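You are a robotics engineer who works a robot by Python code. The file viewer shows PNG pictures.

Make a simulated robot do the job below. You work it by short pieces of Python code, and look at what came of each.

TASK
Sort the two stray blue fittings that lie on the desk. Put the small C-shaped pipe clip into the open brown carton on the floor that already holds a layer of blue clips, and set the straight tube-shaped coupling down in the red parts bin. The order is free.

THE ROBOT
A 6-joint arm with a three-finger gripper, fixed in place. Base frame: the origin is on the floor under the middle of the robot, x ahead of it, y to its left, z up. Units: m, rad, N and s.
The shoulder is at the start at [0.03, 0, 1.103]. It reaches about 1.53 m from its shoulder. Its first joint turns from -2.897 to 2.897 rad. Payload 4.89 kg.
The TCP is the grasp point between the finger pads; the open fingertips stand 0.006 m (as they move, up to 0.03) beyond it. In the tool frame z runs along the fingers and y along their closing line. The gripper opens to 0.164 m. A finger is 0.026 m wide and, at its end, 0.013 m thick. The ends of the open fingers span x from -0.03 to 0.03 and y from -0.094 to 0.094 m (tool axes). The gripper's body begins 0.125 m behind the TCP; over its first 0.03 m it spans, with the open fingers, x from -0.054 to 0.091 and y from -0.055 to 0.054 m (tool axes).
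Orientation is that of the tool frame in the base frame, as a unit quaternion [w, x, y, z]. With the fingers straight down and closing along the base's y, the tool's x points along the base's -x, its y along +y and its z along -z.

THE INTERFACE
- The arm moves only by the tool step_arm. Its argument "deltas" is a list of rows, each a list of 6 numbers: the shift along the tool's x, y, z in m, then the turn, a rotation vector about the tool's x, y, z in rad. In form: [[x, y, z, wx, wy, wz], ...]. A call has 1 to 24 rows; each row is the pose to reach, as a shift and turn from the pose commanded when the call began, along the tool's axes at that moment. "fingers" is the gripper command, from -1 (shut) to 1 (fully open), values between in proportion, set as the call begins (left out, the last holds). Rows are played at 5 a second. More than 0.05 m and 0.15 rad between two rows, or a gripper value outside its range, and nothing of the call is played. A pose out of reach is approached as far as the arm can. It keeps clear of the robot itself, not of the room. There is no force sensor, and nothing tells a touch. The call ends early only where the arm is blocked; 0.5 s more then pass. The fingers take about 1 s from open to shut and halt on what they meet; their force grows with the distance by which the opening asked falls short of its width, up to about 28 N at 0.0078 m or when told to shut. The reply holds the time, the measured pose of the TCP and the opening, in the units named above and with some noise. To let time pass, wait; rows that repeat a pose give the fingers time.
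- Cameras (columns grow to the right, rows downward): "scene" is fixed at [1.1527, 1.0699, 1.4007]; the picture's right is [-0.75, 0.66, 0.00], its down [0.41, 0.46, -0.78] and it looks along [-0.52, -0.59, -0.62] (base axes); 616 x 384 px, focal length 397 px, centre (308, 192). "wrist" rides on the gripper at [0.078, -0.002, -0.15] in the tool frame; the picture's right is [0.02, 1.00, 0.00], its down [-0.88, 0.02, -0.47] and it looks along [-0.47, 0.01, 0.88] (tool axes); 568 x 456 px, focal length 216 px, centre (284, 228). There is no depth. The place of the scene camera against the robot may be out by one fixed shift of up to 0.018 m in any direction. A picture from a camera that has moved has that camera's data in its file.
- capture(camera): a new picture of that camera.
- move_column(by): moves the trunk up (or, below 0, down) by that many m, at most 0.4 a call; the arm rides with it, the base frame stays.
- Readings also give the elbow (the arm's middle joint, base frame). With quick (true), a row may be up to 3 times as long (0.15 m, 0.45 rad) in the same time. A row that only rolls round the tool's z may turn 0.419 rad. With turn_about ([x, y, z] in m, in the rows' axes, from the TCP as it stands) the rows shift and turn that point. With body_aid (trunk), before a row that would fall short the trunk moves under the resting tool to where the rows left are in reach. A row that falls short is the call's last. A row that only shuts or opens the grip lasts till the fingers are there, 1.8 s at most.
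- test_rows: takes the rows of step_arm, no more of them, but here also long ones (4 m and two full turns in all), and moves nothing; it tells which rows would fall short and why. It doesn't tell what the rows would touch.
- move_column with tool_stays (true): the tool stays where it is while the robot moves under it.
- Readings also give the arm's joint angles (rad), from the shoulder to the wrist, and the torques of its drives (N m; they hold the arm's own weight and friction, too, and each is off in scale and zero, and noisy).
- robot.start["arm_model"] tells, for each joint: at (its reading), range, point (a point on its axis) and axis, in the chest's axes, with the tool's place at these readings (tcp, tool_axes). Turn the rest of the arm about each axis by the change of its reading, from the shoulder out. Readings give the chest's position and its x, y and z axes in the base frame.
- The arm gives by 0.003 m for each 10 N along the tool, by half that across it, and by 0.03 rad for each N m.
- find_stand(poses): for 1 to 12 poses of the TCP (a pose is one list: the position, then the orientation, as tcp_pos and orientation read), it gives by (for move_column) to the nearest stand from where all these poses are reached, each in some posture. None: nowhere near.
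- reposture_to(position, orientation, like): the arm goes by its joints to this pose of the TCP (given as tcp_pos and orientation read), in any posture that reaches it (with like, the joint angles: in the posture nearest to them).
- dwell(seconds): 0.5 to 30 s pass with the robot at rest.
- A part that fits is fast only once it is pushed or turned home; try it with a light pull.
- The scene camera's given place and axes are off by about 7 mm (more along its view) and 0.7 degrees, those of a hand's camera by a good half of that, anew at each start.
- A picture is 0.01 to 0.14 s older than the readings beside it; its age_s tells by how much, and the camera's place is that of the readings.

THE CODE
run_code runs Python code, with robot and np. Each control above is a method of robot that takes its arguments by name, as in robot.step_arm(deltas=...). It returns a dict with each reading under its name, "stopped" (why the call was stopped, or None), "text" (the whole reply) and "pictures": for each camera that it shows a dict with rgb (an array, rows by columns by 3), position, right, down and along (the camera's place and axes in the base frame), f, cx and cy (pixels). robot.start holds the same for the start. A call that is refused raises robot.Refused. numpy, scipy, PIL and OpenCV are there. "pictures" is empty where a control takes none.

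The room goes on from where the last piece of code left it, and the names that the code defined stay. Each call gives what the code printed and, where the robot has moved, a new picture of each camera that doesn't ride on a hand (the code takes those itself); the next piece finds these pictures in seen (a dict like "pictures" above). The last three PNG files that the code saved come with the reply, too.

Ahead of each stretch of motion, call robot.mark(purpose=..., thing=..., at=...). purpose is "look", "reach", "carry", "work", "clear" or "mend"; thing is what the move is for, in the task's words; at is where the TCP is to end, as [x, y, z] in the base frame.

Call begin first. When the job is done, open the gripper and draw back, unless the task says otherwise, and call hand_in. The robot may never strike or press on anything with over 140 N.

Request:
begin()

```text
The code runs in /workdir/runs/start0.
clock: 0.0
tcp_pos: [0.6029, 0.4089, 1.0981]
orientation: [0.0, 0.0, 1.0, 0.0]
gripper_width: 0.1637
joint angles: [-0.62, 0.232, 0.0, 2.119, 0.0, 1.571, 0.62]
joint torques: [-0.11, -36.41, -0.88, -24.93, 0.21, 0.15, 0.11]
elbow: [0.1408, 0.0789, 1.6785]
trunk travel left (down, up): [-0.15, 0.24]
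chest position: [0.0011, -0.0003, 1.1032]
chest axes: [[1.0, 0.0, 0.0], [0.0, 1.0, 0.0], [0.0, 0.0, 1.0]]
at 0 s; pictures: scene
```

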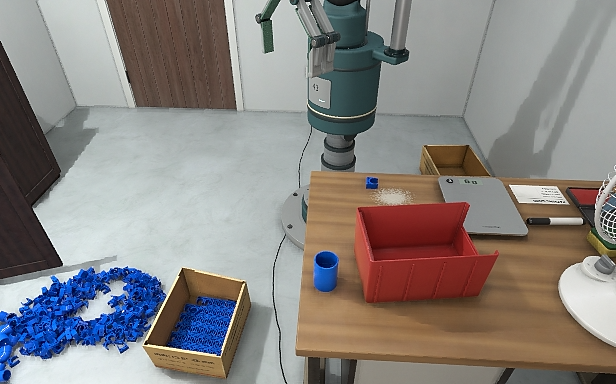

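```python
from PIL import Image
import json
print({k:v for k,v in robot.start.items() if k!='pictures'})
s=robot.capture(camera='scene'); w=robot.capture(camera='wrist')
S=s['pictures']['scene']; W=w['pictures']['wrist']
print({k:v for k,v in S.items() if k!='rgb'}); print({k:v for k,v in W.items() if k!='rgb'})
Image.fromarray(S['rgb']).resize((1848,1152),Image.LANCZOS).save('scene.png')
Image.fromarray(W['rgb']).resize((1420,1140),Image.LANCZOS).save('wrist.png')
```

```text
{'stopped': None, 'text': 'clock: 0.0\ntcp_pos: [0.6029, 0.4089, 1.0981]\norientation: [0.0, 0.0, 1.0, 0.0]\ngripper_width: 0.1637\njoint angles: [-0.62, 0.232, 0.0, 2.119, 0.0, 1.571, 0.62]\njoint torques: [-0.11, -36.41, -0.88, -24.93, 0.21, 0.15, 0.11]\nelbow: [0.1408, 0.0789, 1.6785]\ntrunk travel left (down, up): [-0.15, 0.24]\nchest position: [0.0011, -0.0003, 1.1032]\nchest axes: [[1.0, 0.0, 0.0], [0.0, 1.0, 0.0], [0.0, 0.0, 1.0]]', 'clock': 0.0, 'tcp_pos': [0.6029, 0.4089, 1.0981], 'orientation': [0.0, 0.0, 1.0, 0.0], 'gripper_width': 0.1637, 'joint angles': [-0.62, 0.232, 0.0, 2.119, 0.0, 1.571, 0.62], 'joint torques': [-0.11, -36.41, -0.88, -24.93, 0.21, 0.15, 0.11], 'elbow': [0.1408, 0.0789, 1.6785], 'trunk travel left (down, up)': [-0.15, 0.24], 'chest position': [0.0011, -0.0003, 1.1032], 'chest axes': [[1.0, 0.0, 0.0], [0.0, 1.0, 0.0], [0.0, 0.0, 1.0]], 'arm_model': {'at': [-0.61959, 0.23178, 0.0, 2.11918, 0.0, 1.5708, 0.61959], 'range': [[-2.86234, 2.86234], [-0.90757, 1.46608], [0.0, 0.0], [0.48869, 2.9147], [-2.86234, 2.86234], [-2.00713, 2.00713], [-3.00197, 3.00197]], 'point': [[0.03, 0.0, -0.178], [0.03, 0.0, 0.0], [0.0633, 0.0237, 0.1731], [0.1409, 0.0791, 0.5769], [0.521, 0.3503, 0.2917], [0.6024, 0.4083, 0.2917], [0.6024, 0.4083, 0.2267]], 'axis': [[0.0, 0.0, -1.0], [0.0, 0.0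, 0.0], [0.0, 0.0, 0.0], [0.0, 0.0, 0.0], [0.8141, 0.5807, 0.0], [-0.5807, 0.8141, 0.0], [0.0001, 0.0, -1.0]], 'slides': [False, False, False, False, False, False, False], 'tcp': [0.6025, 0.4083, -0.0053], 'tool_axes': [[-1.0, 0.0, -0.0001], [0.0, 1.0, 0.0], [0.0001, 0.0, -1.0]]}}
{'position': array([1.1527, 1.0699, 1.4007]), 'right': array([-0.748 ,  0.6637,  0.    ]), 'down': array([ 0.4117,  0.4639, -0.7844]), 'along': array([-0.5206, -0.5867, -0.6203]), 'f': 397.2, 'cx': 308.0, 'cy': 192.0, 'age_s': 0.095}
{'position': array([0.5243, 0.4072, 1.2482]), 'right': array([-1.970e-02,  9.998e-01,  1.000e-04]), 'down': array([0.8807, 0.0174, 0.4735]), 'along': array([ 0.4735,  0.0095, -0.8808]), 'f': 215.5, 'cx': 284.0, 'cy': 228.0, 'age_s': 0.08}
at 0 s; pictures: scene.png, wrist.png
```

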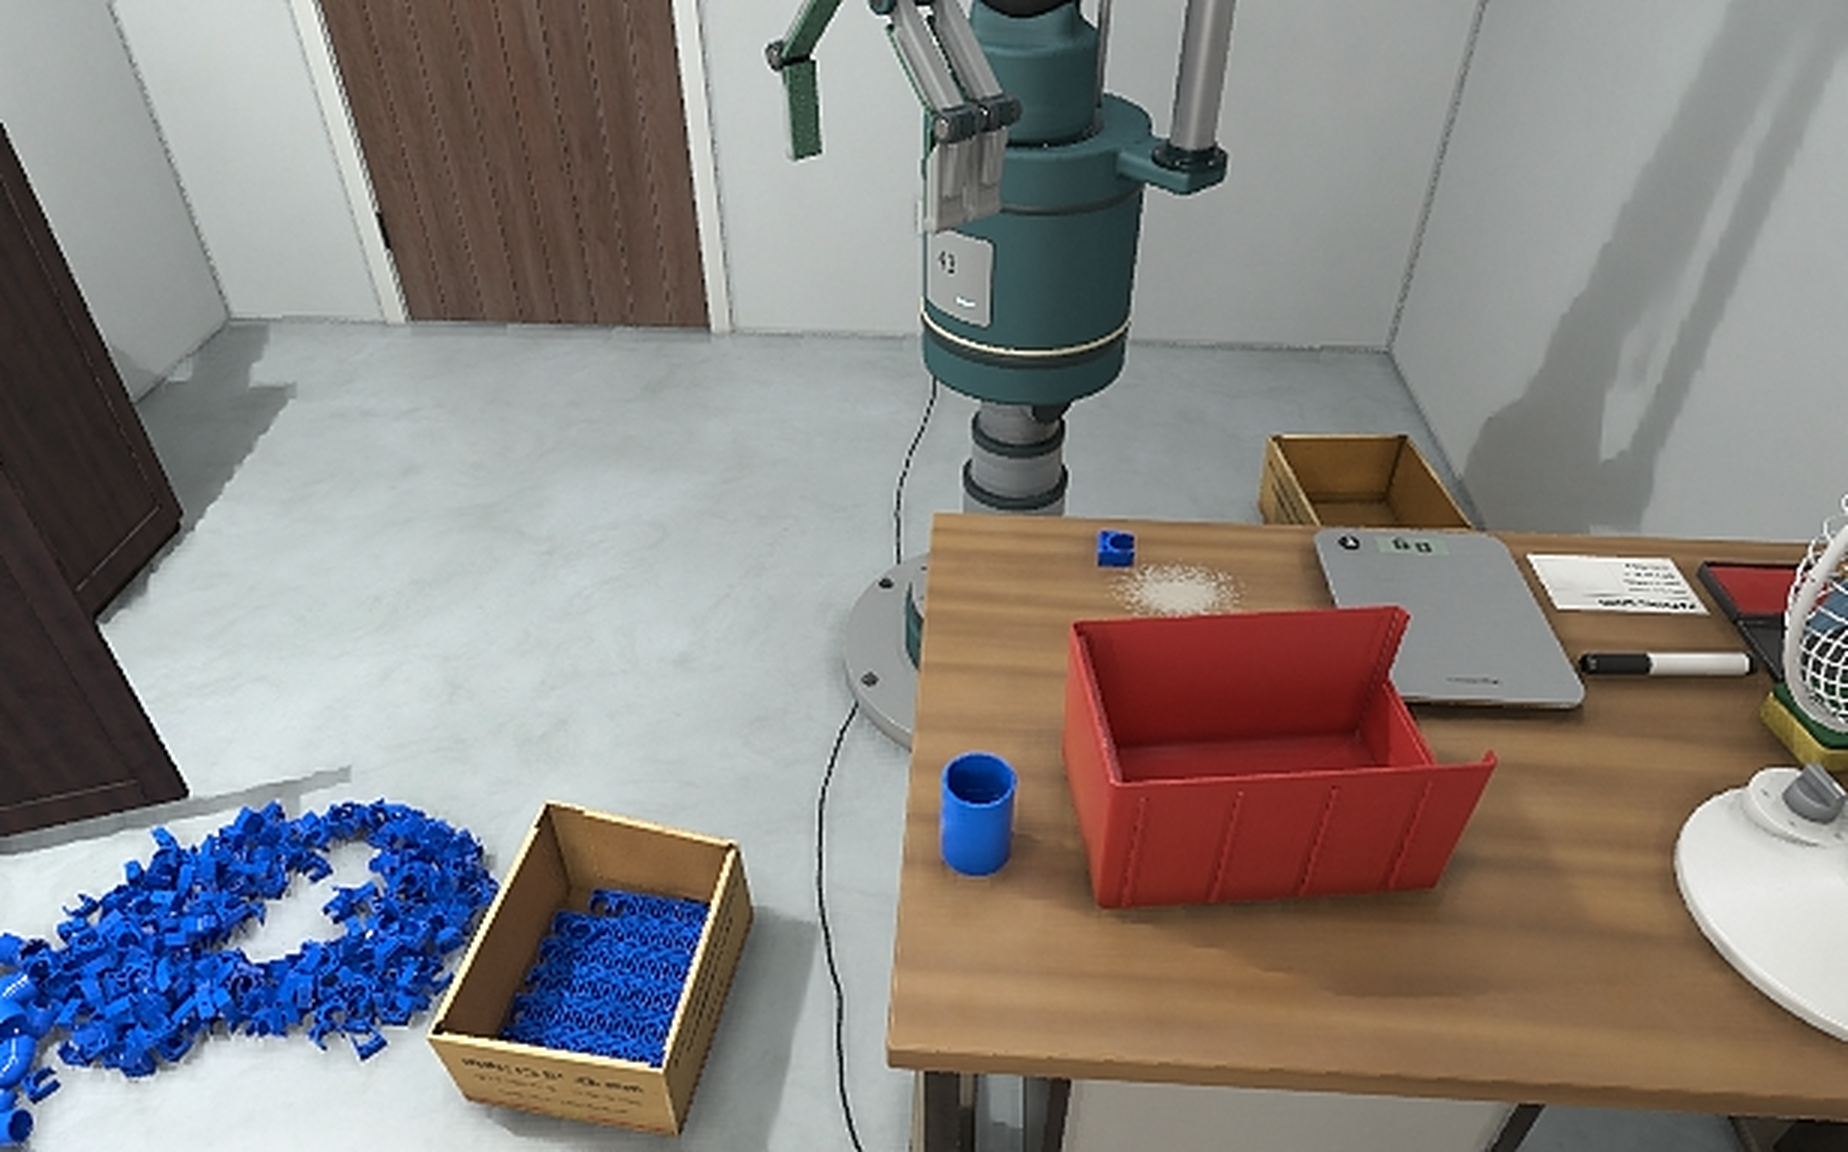

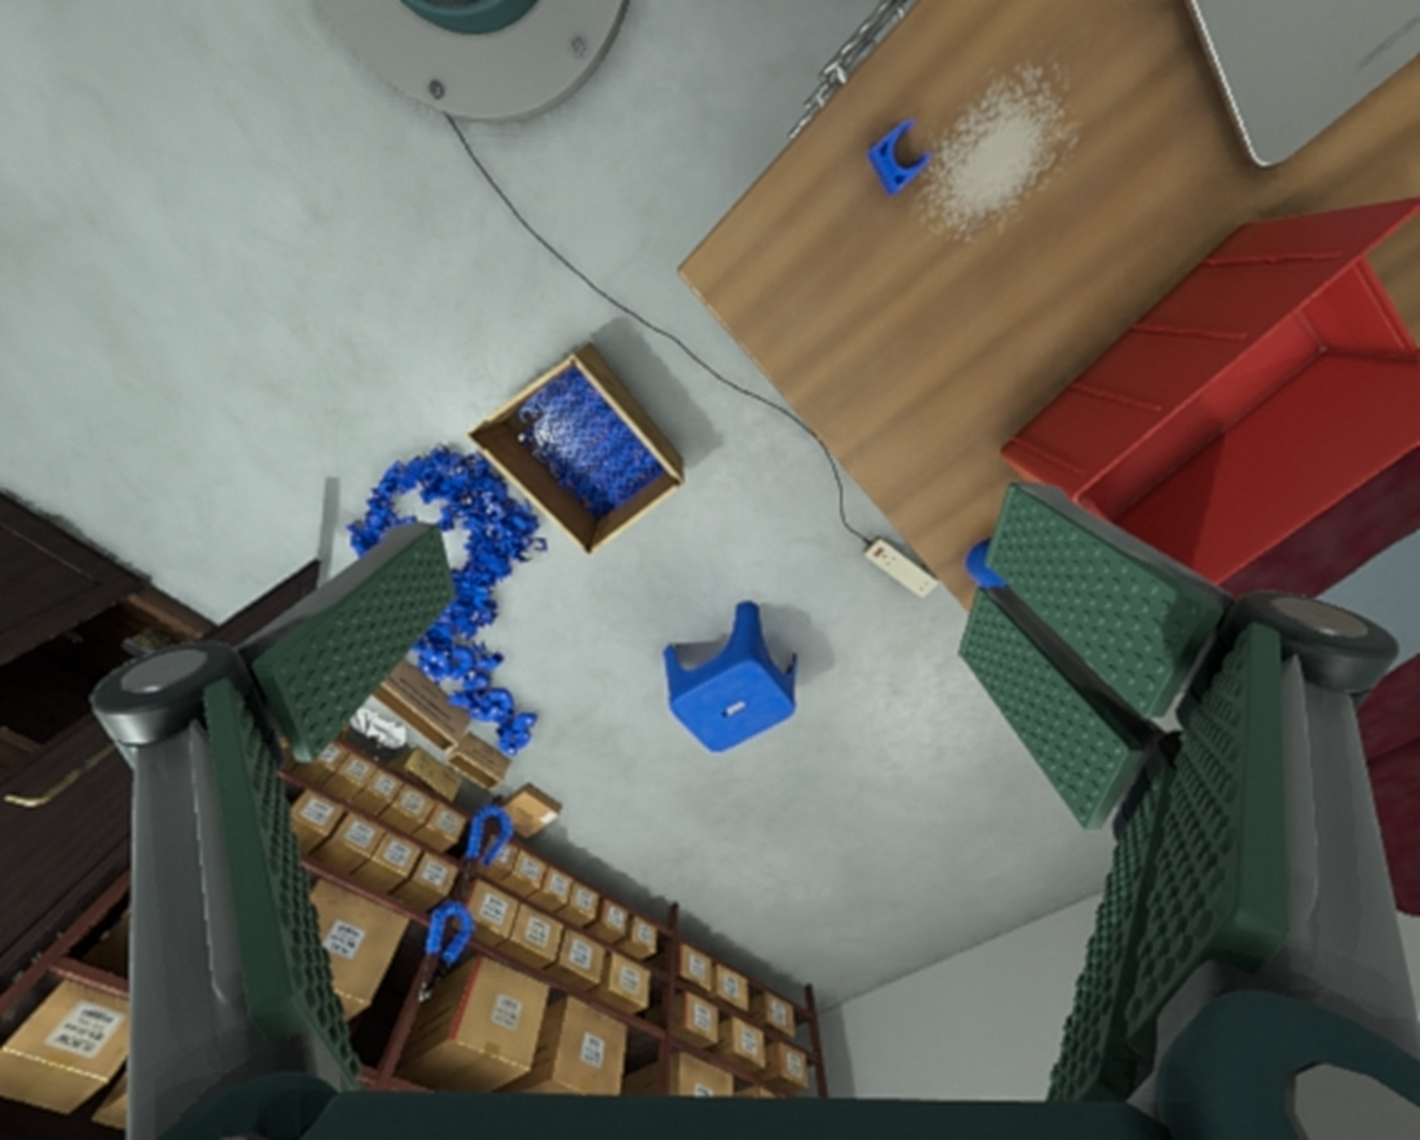

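```python
def ray(P,u,v):
    d=P['along']+P['right']*(u-P['cx'])/P['f']+P['down']*(v-P['cy'])/P['f']
    return np.array(P['position']), d/np.linalg.norm(d)
def onz(P,u,v,z):
    o,d=ray(P,u,v); return o+d*(z-o[2])/d[2]
def proj(P,p):
    q=np.array(p)-P['position']; z=q@P['along']
    return np.array([P['cx']+P['f']*(q@P['right'])/z, P['cy']+P['f']*(q@P['down'])/z])
def tri(*obs):
    A=np.zeros((3,3));b=np.zeros(3)
    for P,u,v in obs:
        o,d=ray(P,u,v); M=np.eye(3)-np.outer(d,d); A+=M;b+=M@o
    p=np.linalg.solve(A,b)
    return p,[np.round(proj(P,p)-[u,v],1) for P,u,v in obs]
from PIL import ImageDraw
def crop(P,u0,v0,u1,v1,k,name,grid=10,pts=None):
    im=Image.fromarray(P['rgb']).crop((u0,v0,u1,v1)).resize(((u1-u0)*k,(v1-v0)*k),Image.BICUBIC)
    d=ImageDraw.Draw(im)
    for u in range((u0//grid+1)*grid,u1,grid):
        d.line([((u-u0)*k,0),((u-u0)*k,8)],fill='yellow'); d.text(((u-u0)*k+2,8),str(u),fill='yellow')
    for v in range((v0//grid+1)*grid,v1,grid):
        d.line([(0,(v-v0)*k),(8,(v-v0)*k)],fill='yellow'); d.text((10,(v-v0)*k-4),str(v),fill='yellow')
    if pts is not None:
        for p in pts:
            x,y=(p[0]-u0)*k,(p[1]-v0)*k
            d.ellipse([x-3,y-3,x+3,y+3],outline='lime')
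    im.save(name)
crop(S,290,160,410,310,8,'a.png')
crop(W,260,20,420,180,8,'b.png')
crop(W,170,120,290,240,10,'c.png')
k=3;m=2.5
print('desk corner',tri((S,934/k,513/k),(W,679/m,270/m)))
print('clip',tri((S,1116/k,548/k),(W,897/m,158/m)))
print('bin corner', tri((S,1073/k,625/k),(W,1078/m,498/m)))
print('scale corner',tri((S,1400/k,702/k),(W,1260/m,165/m)))
for n,a,b in [('c1',(548,802),(470,434)),('c2',(736,843),(574,355)),('c3',(666,1072),(683,479)),('c4',(430,1037),(589,552))]:
    print(n,tri((S,a[0]/k,a[1]/k),(W,b[0]/m,b[1]/m)))
```

```text
desk corner (array([0.5204306 , 0.3784243 , 0.73689508]), [array([1.5, 0.1]), array([-1.4,  1.7])])
clip (array([0.44496818, 0.54153231, 0.75051218]), [array([ 1.6, -0.4]), array([-2. ,  2.3])])
bin corner (array([0.66402458, 0.67904816, 0.87137103]), [array([ 2.2, -0.3]), array([-2.5,  1.6])])
scale corner (array([0.43895201, 0.81768248, 0.75145765]), [array([-0.8,  0.4]), array([ 1.4, -1. ])])
c1 (array([ 0.81374058, -0.08158005,  0.14546238]), [array([0.9, 0.4]), array([-0.6,  0.6])])
c2 (array([0.65911338, 0.14521887, 0.14195611]), [array([1.2, 0.3]), array([-0.7,  0.8])])
c3 (array([0.9018846 , 0.35552439, 0.13892826]), [array([0.6, 0.1]), array([-0.2,  0.3])])
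c4 (array([1.08154745, 0.1385616 , 0.13730705]), [array([0.5, 0.2]), array([-0.2,  0.3])])
at 0 s; pictures: a.png, b.png, c.png
```

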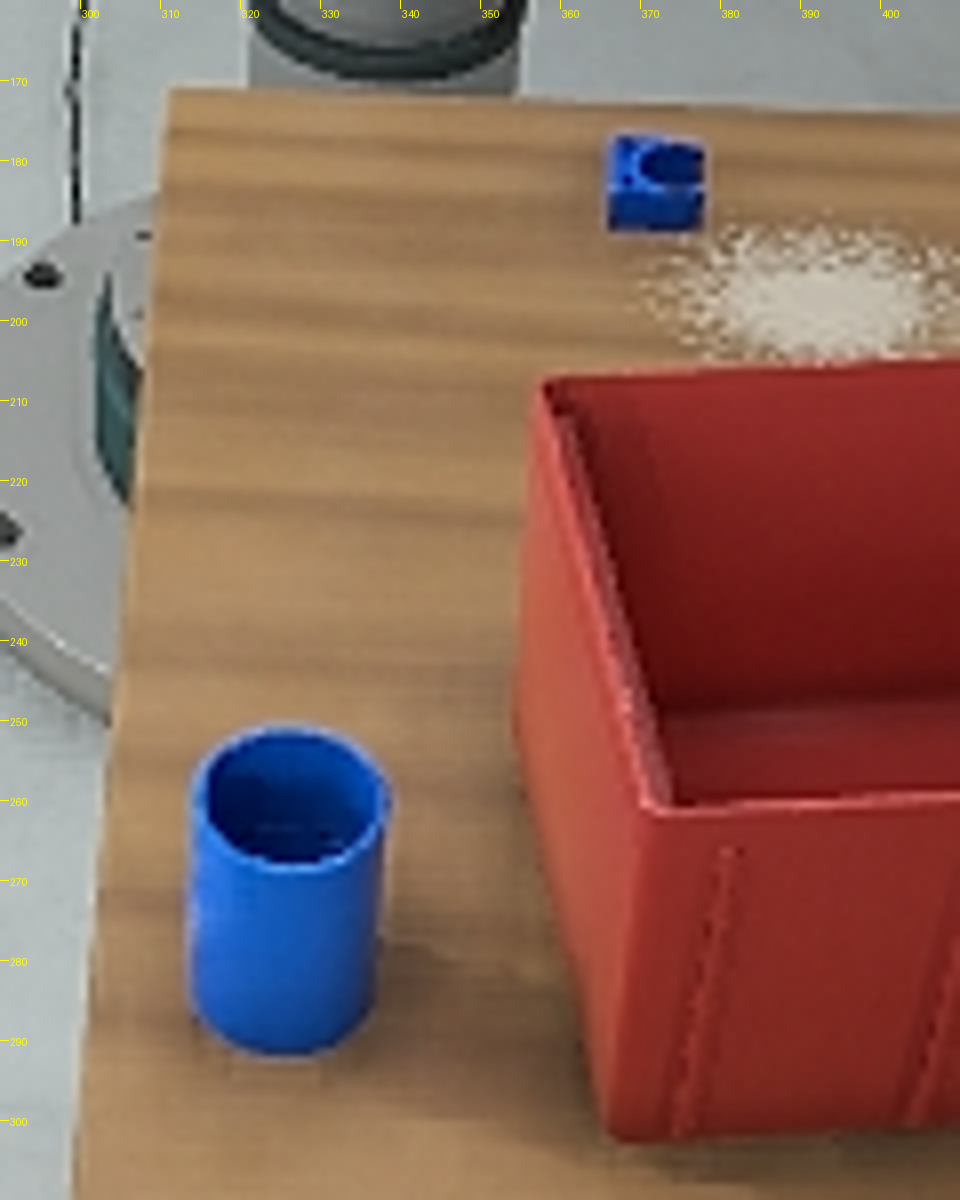

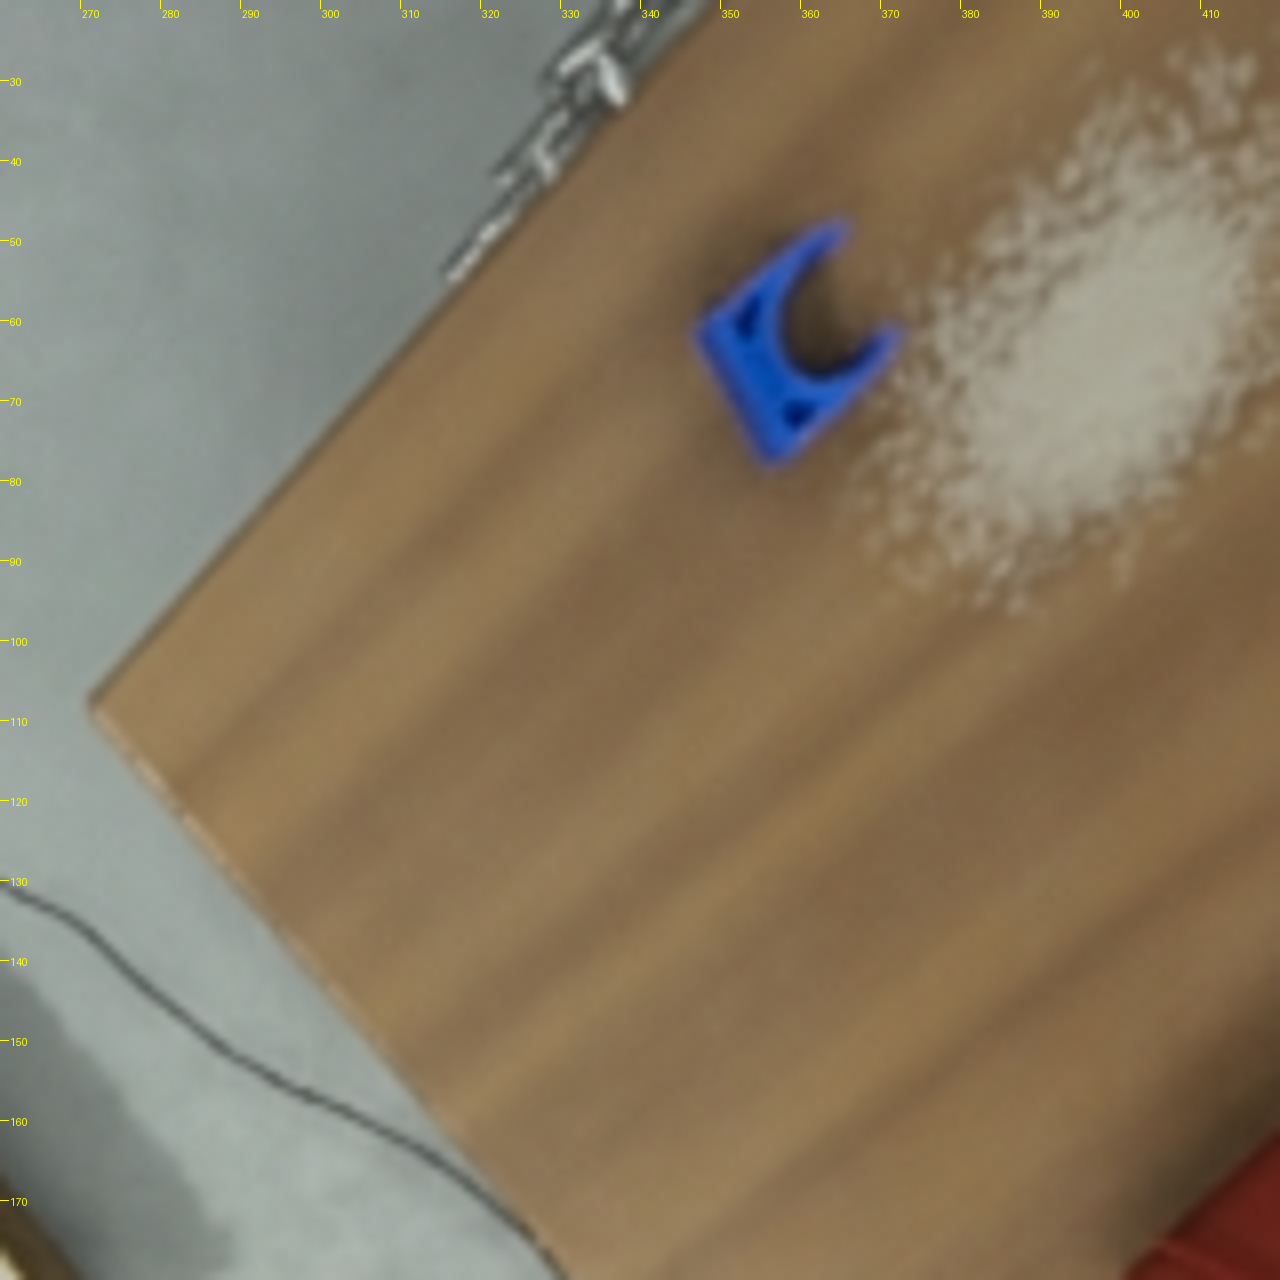

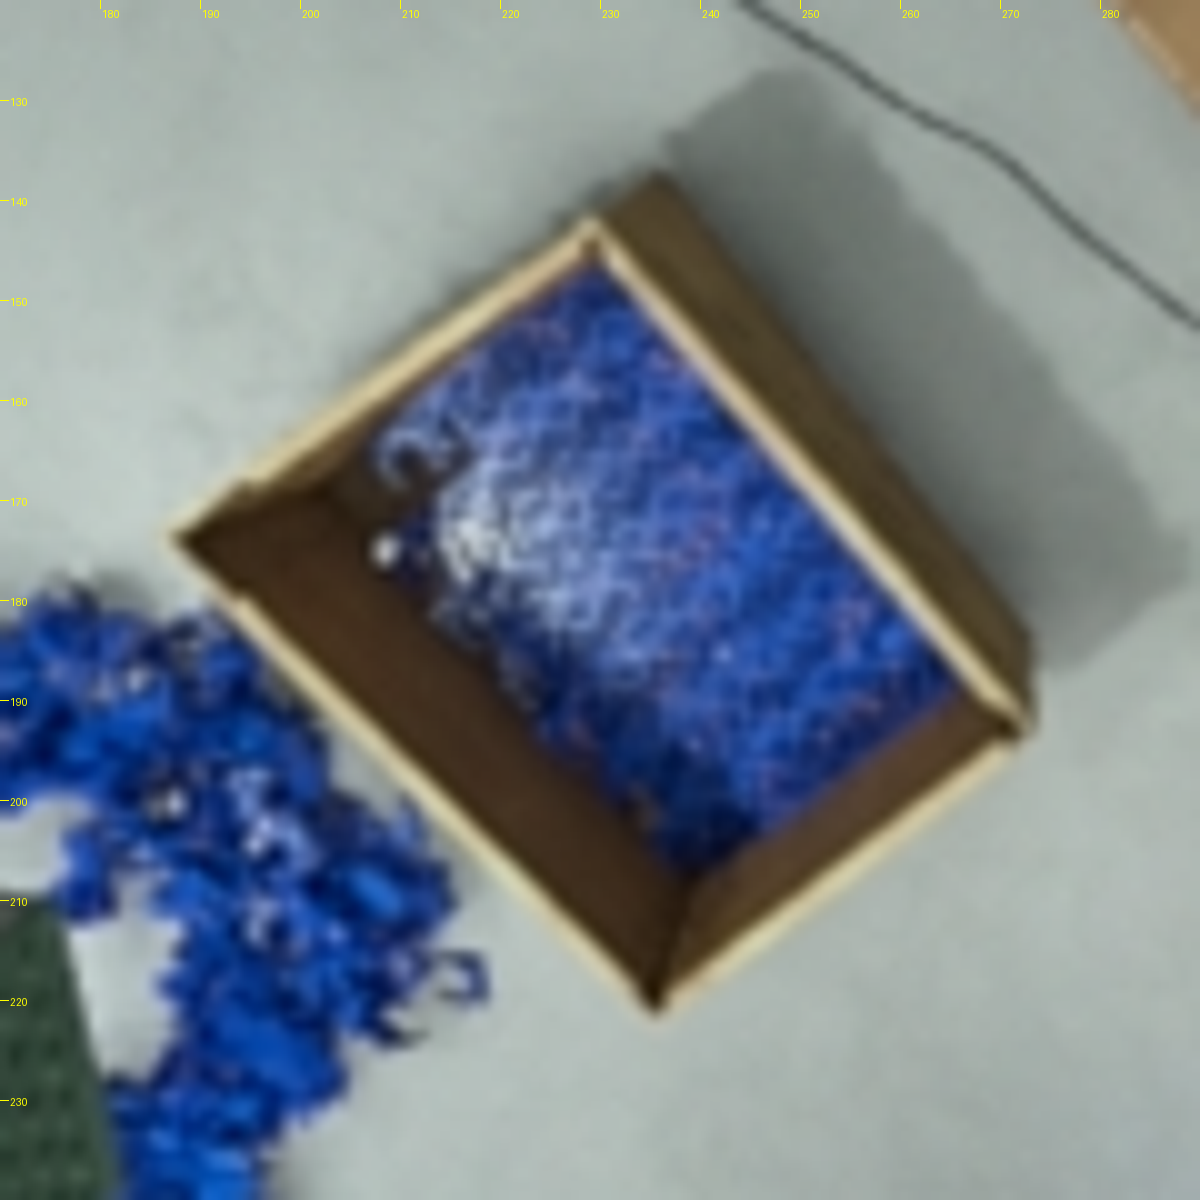

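```python
crop(S,345,190,510,315,8,'a.png')
crop(W,370,60,568,260,6,'b.png')
crop(S,240,0,360,100,10,'c.png')
zt=0.738
print('coupling base front', onz(S,325.3,291.7,zt))
for z in (0.79,0.80,0.81,0.82):
    print(z,'top centre',onz(S,326.2,259.8,z),'dia',np.linalg.norm(onz(S,313.8,259.8,z)-onz(S,338.7,259.8,z)))
for n,(u,v) in dict(bl=(366,302.5),br=(478,295.5),fl=(354.5,251)).items(): print(n,onz(S,u,v,zt))
for z in (0.86,0.87):
  for n,(u,v) in dict(tl=(357.5,207.5),tr=(468,202.5),nl=(371.5,261.5),nr=(498,253)).items(): print(z,n,onz(S,u,v,z))
print('desk', [onz(S,u/3,v/3,zt) for u,v in [(934,513),(888,1050),(1848,540)]])
```

```text
coupling base front [0.78790279 0.71198694 0.738     ]
0.79 top centre [0.76030111 0.68357045 0.79      ] dia 0.05076166602850199
0.8 top centre [0.76672651 0.68989646 0.8       ] dia 0.04993046141038343
0.81 top centre [0.7731519  0.69622248 0.81      ] dia 0.049099256792264866
0.82 top centre [0.7795773  0.70254849 0.82      ] dia 0.0482680521741463
bl [0.74545395 0.78480735 0.738     ]
br [0.56331102 0.923844   0.738     ]
fl [0.66070883 0.67407467 0.738     ]
0.86 tl [0.65615754 0.6662831  0.86      ]
0.86 tr [0.46861686 0.81088003 0.86      ]
0.86 nl [0.74718767 0.78481186 0.86      ]
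0.86 nr [0.55768393 0.92539249 0.86      ]
0.87 tl [0.66534087 0.67374781 0.87      ]
0.87 tr [0.48126867 0.81567049 0.87      ]
0.87 nl [0.75468743 0.79008443 0.87      ]
0.87 nr [0.56868848 0.92806509 0.87      ]
desk [array([0.52455854, 0.37648477, 0.738     ]), array([0.91512458, 0.76978419, 0.738     ]), array([-0.08367455,  0.97430143,  0.738     ])]
at 0 s; pictures: a.png, b.png, c.png
```

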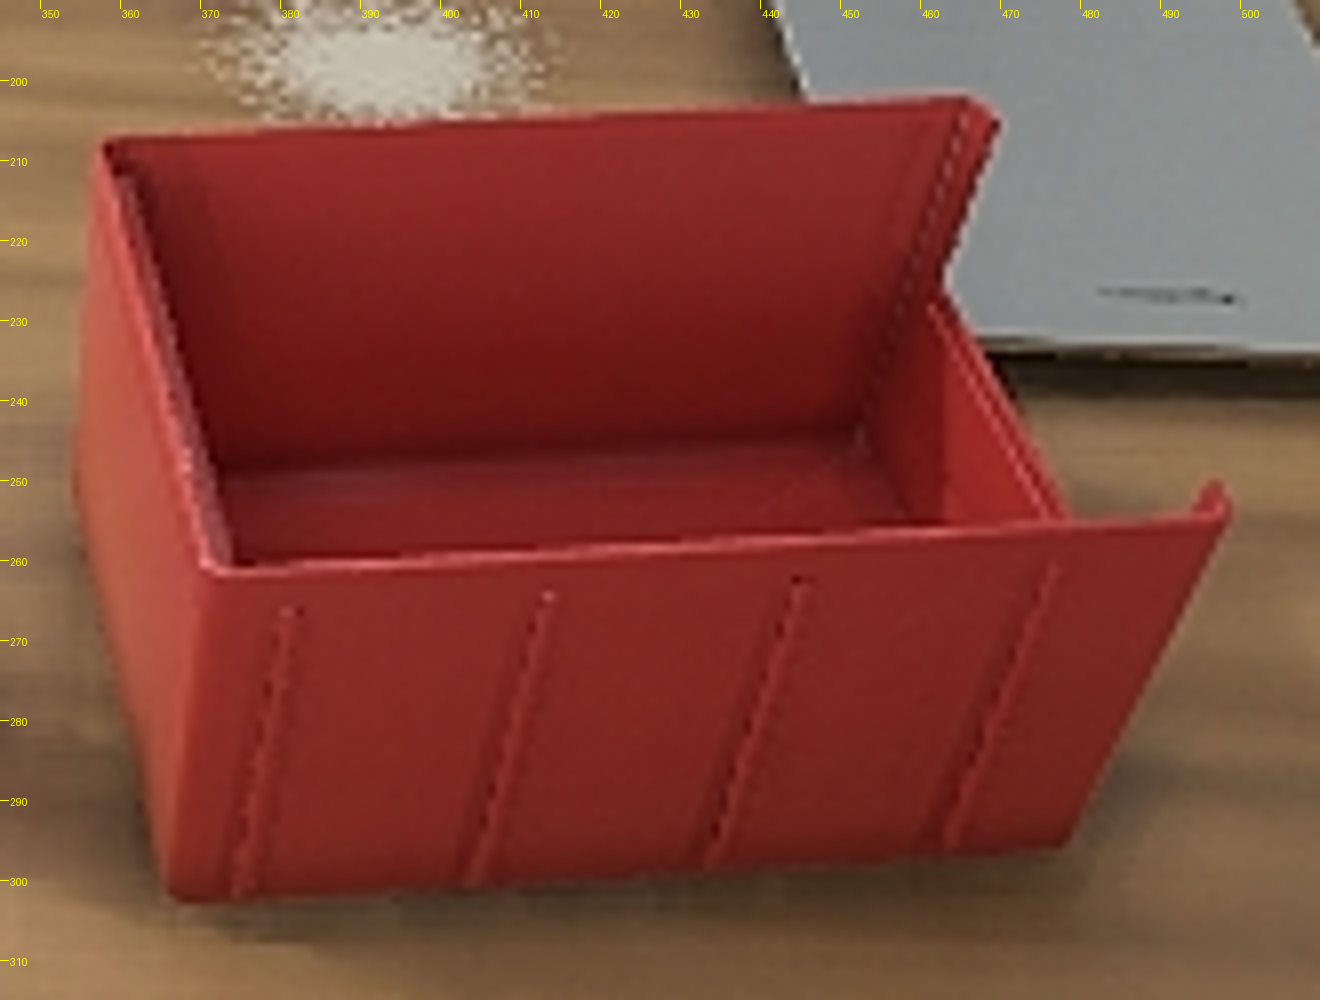

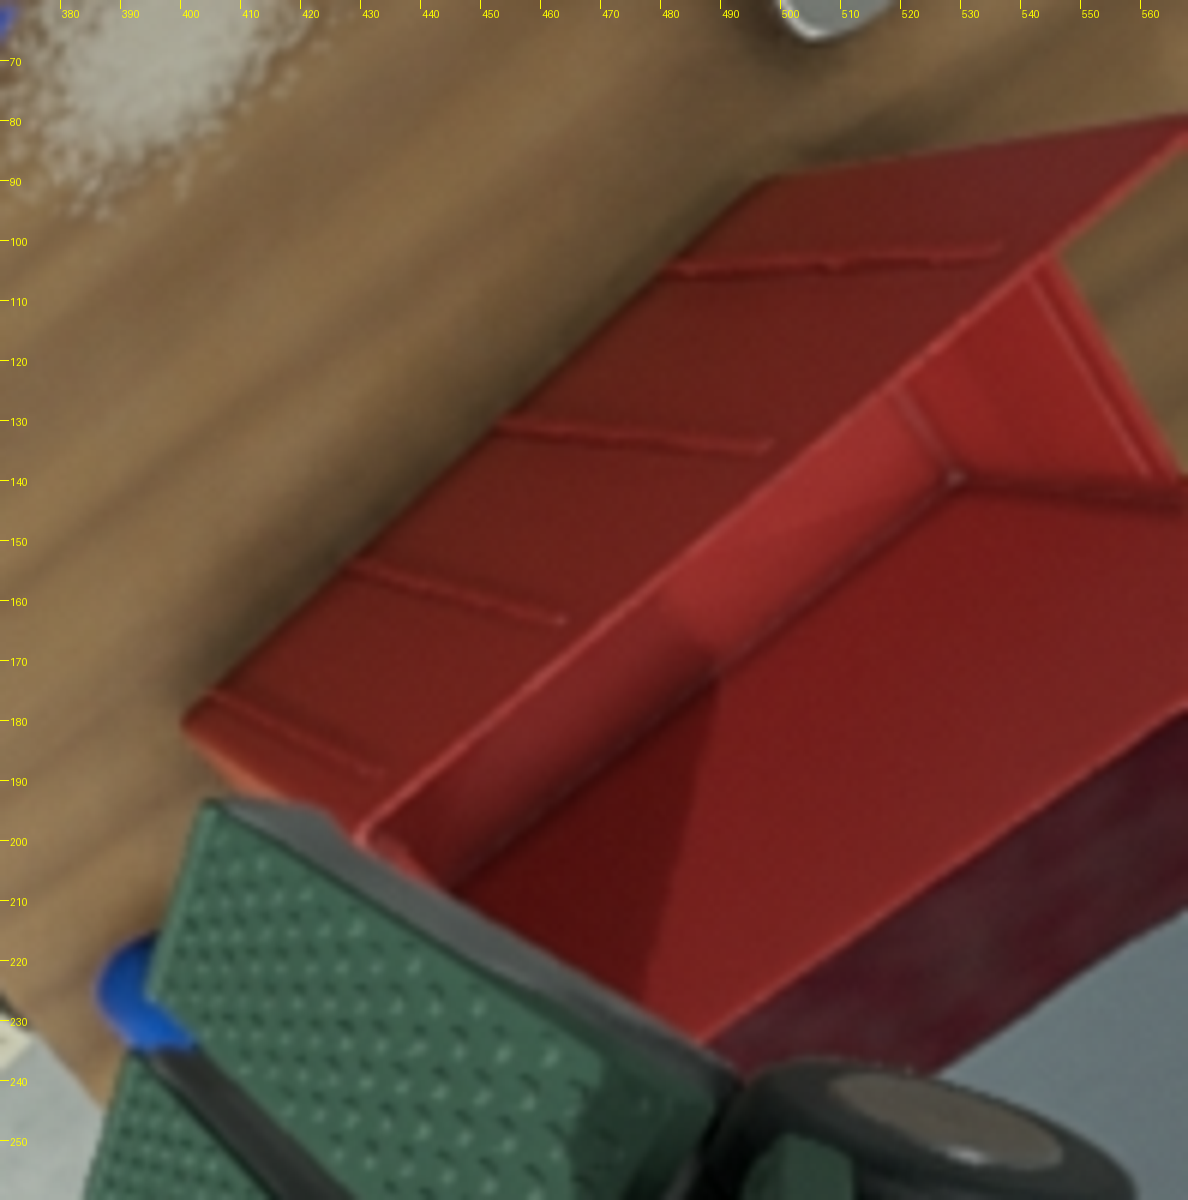

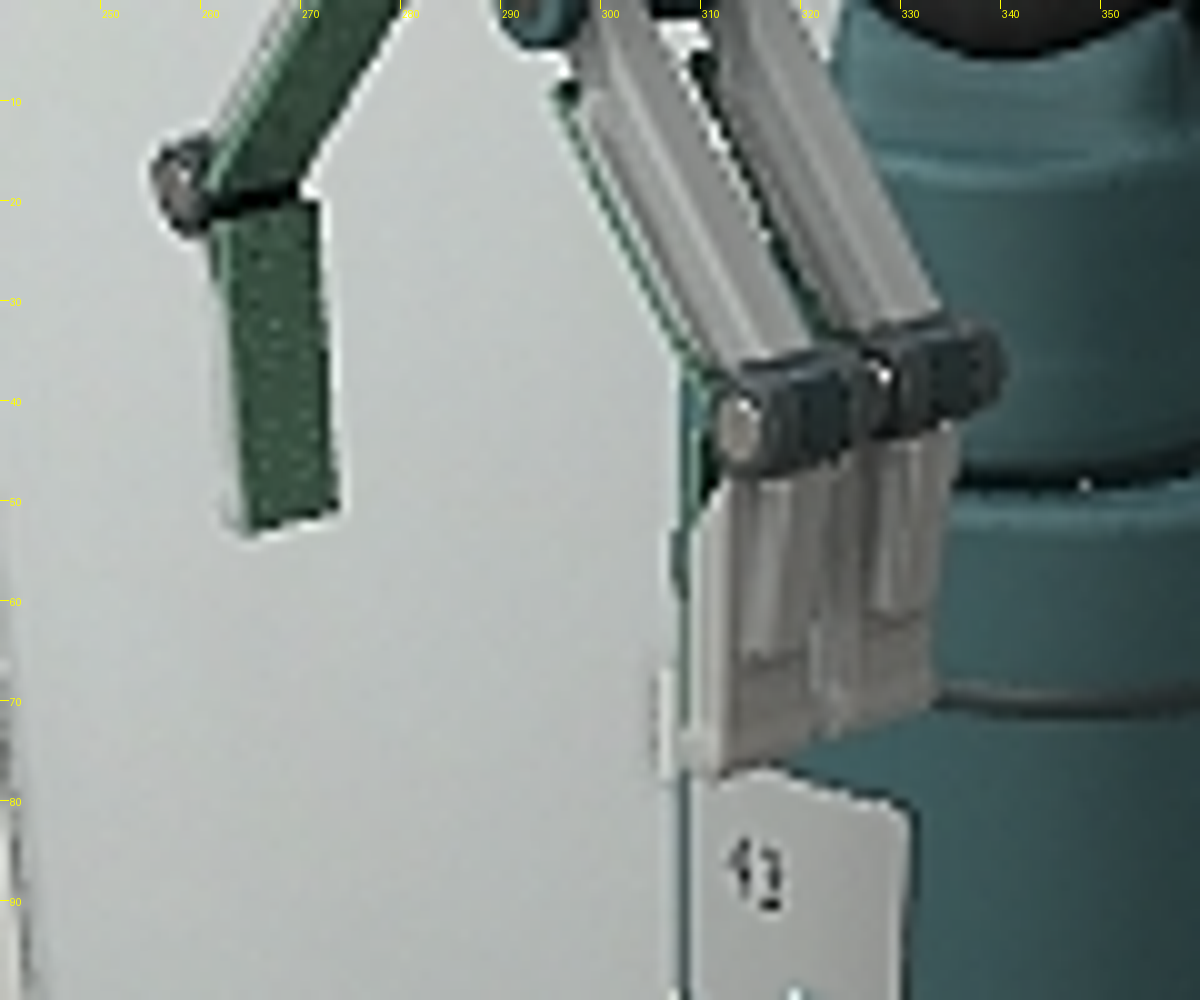

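```python
from scipy.spatial.transform import Rotation as Rot
t=np.array(robot.start['tcp_pos'])
for d,ob,obw in [((0.013,-0.082,-0.006),(264.5,53.5),(452/2.5,595/2.5)),((-0.013,-0.082,-0.006),(274,51),(440/2.5,530/2.5)),((0.03,0.094,-0.006),(312,77.5),None),((-0.03,0.094,-0.006),(333,70),None),((-0.03,0.082,-0.006),None,(404,193.5)),((0.03,0.082,-0.006),None,(961/2.5,652/2.5))]:
    print(d,proj(S,t+d),ob,proj(W,t+d),obw)
def Rdown(yaw): # closing line (tool y) at base angle 90deg+yaw
    return Rot.from_euler('z',yaw)*Rot.from_quat([0,1,0,0])
def q_of(R):
    x,y,z,w=R.as_quat(); return [w,x,y,z]
print(Rdown(0).as_matrix())
print('clip corners',[onz(W,u,v,0.757).round(4) for u,v in [(346.7,61.5),(356,78.5),(373,61),(366,47)]])
print('clip corners S',[onz(S,u,v,0.757).round(4) for u,v in [(366,176.7),(366,184),(378,184),(377.5,177.3)]])
for yaw in (0.9,0.0,-0.67):
    print(yaw,robot.find_stand(poses=[[0.865,0.14,0.05]+q_of(Rdown(yaw)),[0.445,0.54,0.76]+q_of(Rdown(yaw)),[0.77,0.69,0.78]+q_of(Rdown(yaw)),[0.61,0.8,0.78]+q_of(Rdown(yaw))])['text'])
```

```text
(0.013, -0.082, -0.006) [267.87586905  50.25017039] (264.5, 53.5) [185.75919649 234.41530901] (180.8, 238.0)
(-0.013, -0.082, -0.006) [276.85937785  47.71518497] (274, 51) [179.2090281  205.47713593] (176.0, 212.0)
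(0.03, 0.094, -0.006) [314.24395992  74.55951334] (312, 77.5) [390.17626097 254.56040449] None
(-0.03, 0.094, -0.006) [335.59123635  67.12149438] (333, 70) [410.44207397 188.68717574] None
(-0.03, 0.082, -0.006) [331.56021237  65.52246692] None [394.50241909 188.38043041] (404, 193.5)
(0.03, 0.082, -0.006) [310.24334548  72.83286981] None [376.61146764 254.33918007] (384.4, 260.8)
[[-1.  0.  0.]
 [ 0.  1.  0.]
 [ 0.  0. -1.]]
clip corners [array([0.4405, 0.5203, 0.757 ]), array([0.4658, 0.5418, 0.757 ]), array([0.4388, 0.5682, 0.757 ]), array([0.4191, 0.5514, 0.757 ])]
clip corners S [array([0.4484, 0.5161, 0.757 ]), array([0.4732, 0.5384, 0.757 ]), array([0.4491, 0.5598, 0.757 ]), array([0.4269, 0.5389, 0.757 ])]
0.9 by: None
0.0 by: None
-0.67 by: None
at 0 s; pictures: scene
```

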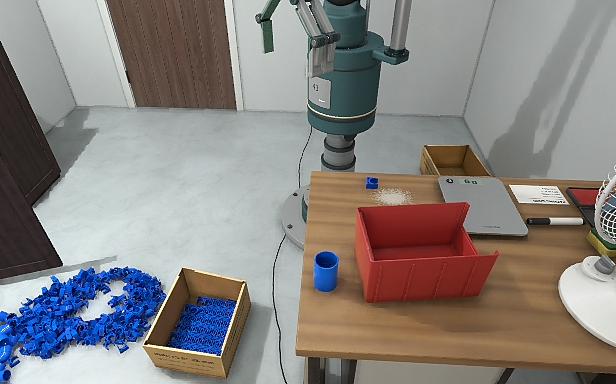

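```python
for p in ([0.865,0.14,0.05],[0.865,0.14,0.08],[0.865,0.14,0.12],[0.8,0.1,0.05],[0.78,0.1,0.07],[0.865,0.14,0.2],[0.445,0.54,0.76],[0.77,0.69,0.78],[0.61,0.8,0.78]):
    print(p,[robot.find_stand(poses=[p+q_of(Rdown(yaw))])['text'] for yaw in (0.9,0,-0.67)])
crop(W,90,190,210,320,8,'a.png')
crop(W,370,180,510,340,8,'b.png')
```

```text
[0.865, 0.14, 0.05] ['by: None', 'by: None', 'by: None']
[0.865, 0.14, 0.08] ['by: None', 'by: None', 'by: None']
[0.865, 0.14, 0.12] ['by: None', 'by: None', 'by: None']
[0.8, 0.1, 0.05] ['by: None', 'by: None', 'by: None']
[0.78, 0.1, 0.07] ['by: None', 'by: None', 'by: None']
[0.865, 0.14, 0.2] ['by: None', 'by: None', 'by: None']
[0.445, 0.54, 0.76] ['by: 0.0', 'by: 0.0', 'by: 0.0']
[0.77, 0.69, 0.78] ['by: 0.0', 'by: 0.0', 'by: 0.0']
[0.61, 0.8, 0.78] ['by: 0.0', 'by: 0.0', 'by: 0.0']
at 0 s; pictures: scene, a.png, b.png
```

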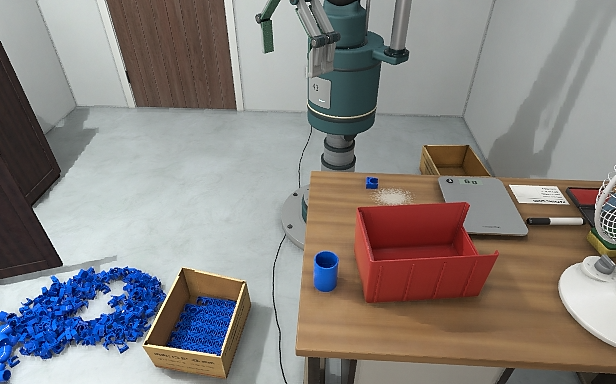

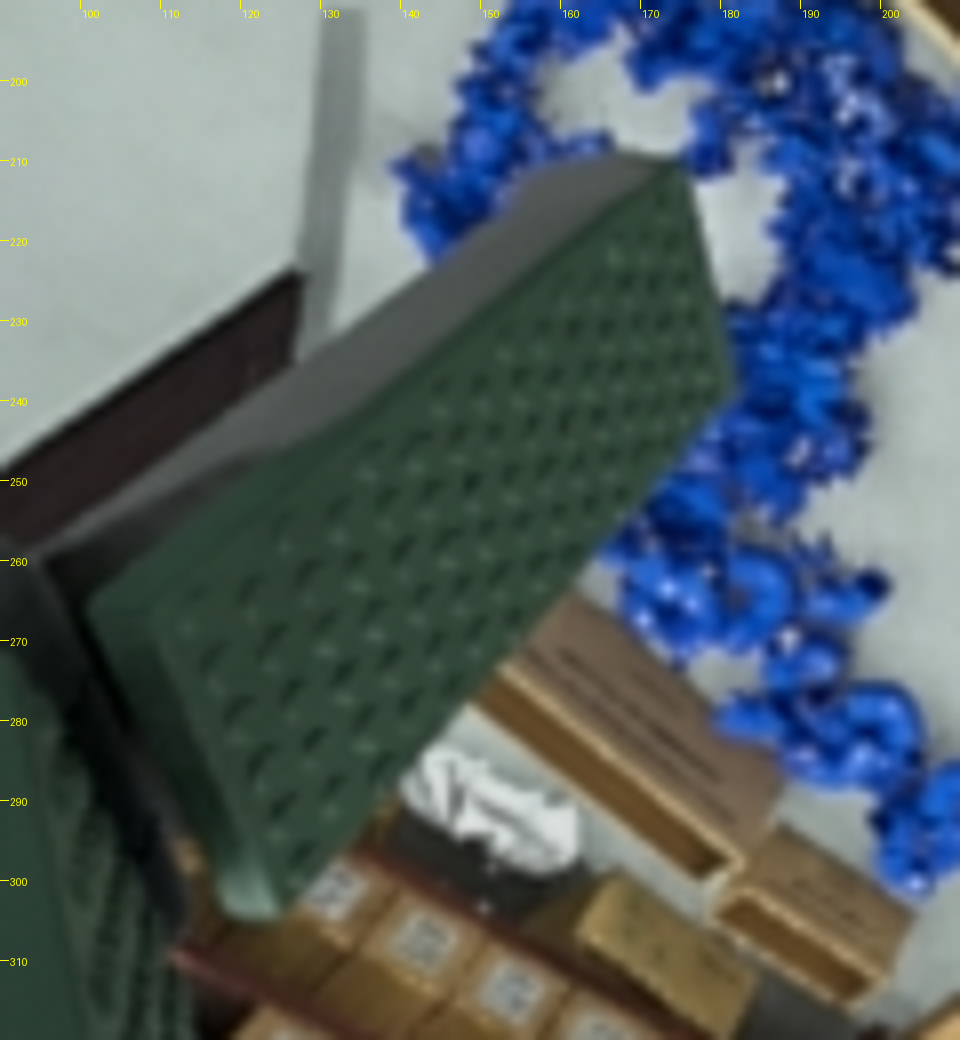

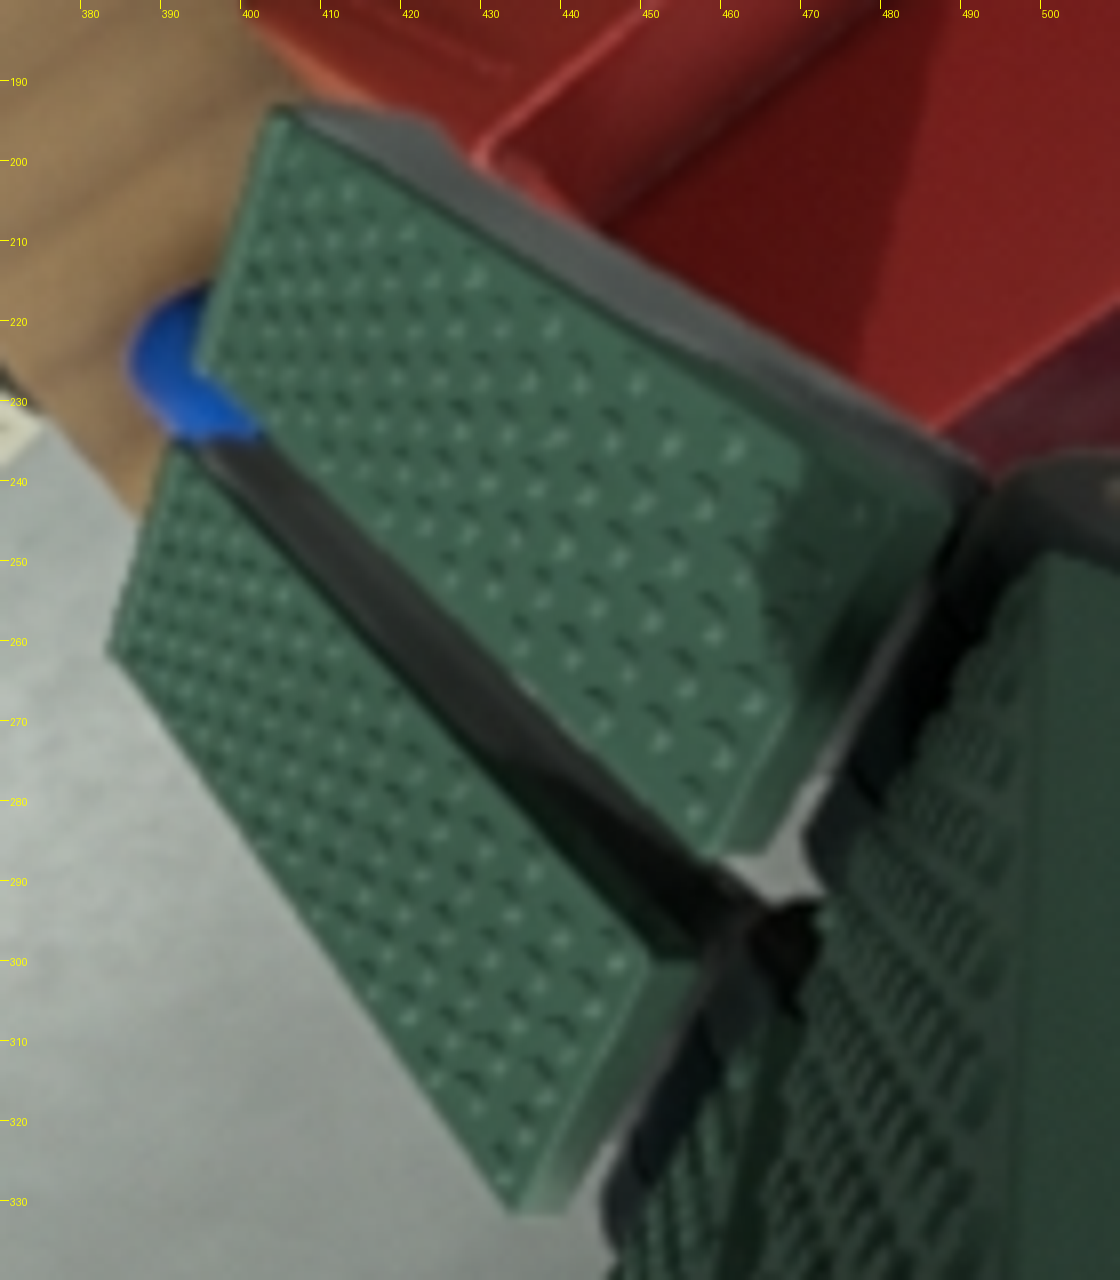

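```python
def lowest(x,y,R):
    lo,hi=0.0,0.7
    if robot.find_stand(poses=[[x,y,hi]+q_of(R)])['by'] is None: return None
    for i in range(8):
        mid=(lo+hi)/2
        if robot.find_stand(poses=[[x,y,mid]+q_of(R)])['by'] is None: lo=mid
        else: hi=mid
    return round(hi,3), robot.find_stand(poses=[[x,y,hi]+q_of(R)])['by']
for x,y in [(0.865,0.14),(0.80,0.12),(0.75,0.12),(0.93,0.15)]:
    print(x,y,[ (tilt,lowest(x,y,Rot.from_euler('y',tilt)*Rdown(0))) for tilt in (0,-0.3,0.3)])
```

```text
0.865 0.14 [(0, (0.246, -0.1)), (-0.3, (0.437, -0.1)), (0.3, (0.295, -0.1))]
0.8 0.12 [(0, (0.377, -0.1)), (-0.3, (0.55, -0.1)), (0.3, (0.265, -0.1))]
0.75 0.12 [(0, (0.481, -0.1)), (-0.3, (0.604, -0.1)), (0.3, (0.252, -0.1))]
0.93 0.15 [(0, (0.271, -0.1)), (-0.3, (0.254, -0.1)), (0.3, (0.334, -0.1))]
at 0 s; pictures: scene
```

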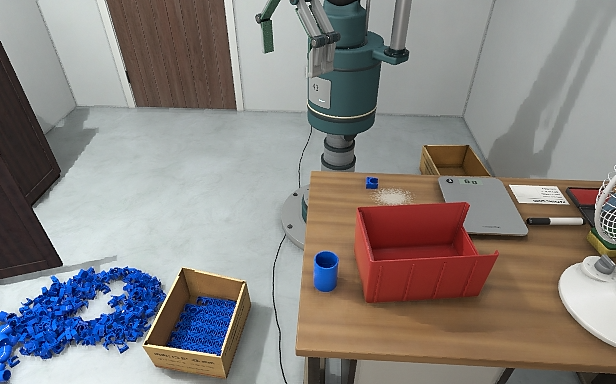

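```python
cmd={'p':np.array([0.6029,0.4089,1.0981]),'yaw':0.0}
def rows_for(poses):
    R0=Rdown(cmd['yaw']); out=[]
    for p,yaw in poses:
        out.append(list(map(float,R0.inv().apply(np.array(p)-cmd['p'])))+[0.0,0.0,float(-(yaw-cmd['yaw']))])
    return out
def path(way,vmax=0.045,wmax=0.13,blend=0.04,acc=0.018,vend=None):
    # way: list of (p,yaw) after the current pose; rounded corners, eased ends
    P=[np.r_[cmd['p'],cmd['yaw']]]+[np.r_[p,y] for p,y in way]
    pts=[P[0]]
    for i in range(1,len(P)-1):
        a,b,c=P[i-1],P[i],P[i+1]
        la,lc=np.linalg.norm((b-a)[:3]),np.linalg.norm((c-b)[:3])
        A=b+(a-b)*min(blend/la,0.5); C=b+(c-b)*min(blend/lc,0.5)
        for s in np.linspace(0,1,15): pts.append((1-s)**2*A+2*s*(1-s)*b+s*s*C)
    pts.append(P[-1]); pts=np.array(pts)
    d=np.diff(pts,axis=0); ds=np.maximum(np.linalg.norm(d[:,:3],axis=1),np.abs(d[:,3])*vmax/wmax)+1e-9
    s=np.r_[0,np.cumsum(ds)]; L=s[-1]
    ae=acc if vend is None else vend
    for n in range(1,200):
        st=np.array([min(vmax,acc*(i+1),ae*(n-i)) for i in range(n)])
        if st.sum()>=L: break
    ss=np.cumsum(st)*L/st.sum()
    Q=np.array([np.interp(ss,s,pts[:,j]) for j in range(4)]).T
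    return [(q[:3],q[3]) for q in Q]
def show(r):
    print({k:r[k] for k in ('stopped','clock','tcp_pos','orientation','gripper_width','joint angles','joint torques','trunk travel left (down, up)')})
def play(poses,fingers=None,**kw):
    assert len(poses)<=24,len(poses)
    if fingers is not None: kw['fingers']=float(fingers)
    r=robot.step_arm(deltas=rows_for(poses),**kw)
    cmd['p']=np.array(poses[-1][0]); cmd['yaw']=poses[-1][1]
    show(r); return r
def fcmd(w): return w/0.164*2-1
pl=path([([0.769,0.69,0.91],-0.39)])
print(len(pl), robot.test_rows(deltas=rows_for(pl))['text'])
robot.mark(purpose='reach',thing='straight tube-shaped coupling',at=[0.769,0.69,0.79])
r=play(pl,fingers=fcmd(0.085))
W1=robot.capture(camera='wrist')['pictures']['wrist']; S1=robot.capture(camera='scene')['pictures']['scene']
Image.fromarray(W1['rgb']).resize((1420,1140),Image.LANCZOS).save('wrist.png')
Image.fromarray(S1['rgb']).resize((1848,1152),Image.LANCZOS).save('scene.png')
```

```text
10 every row is in reach
{'stopped': None, 'clock': 2.5, 'tcp_pos': [0.7681, 0.6901, 0.9089], 'orientation': [-0.003, 0.194, 0.981, -0.004], 'gripper_width': 0.0855, 'joint angles': [-0.75, 0.852, 0.0, 2.124, 0.003, 1.58, 1.14], 'joint torques': [-1.97, -59.92, -0.98, -24.98, 0.24, 0.39, 0.14], 'trunk travel left (down, up)': [-0.15, 0.24]}
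at 2 s; pictures: scene, wrist.png, scene.png
```

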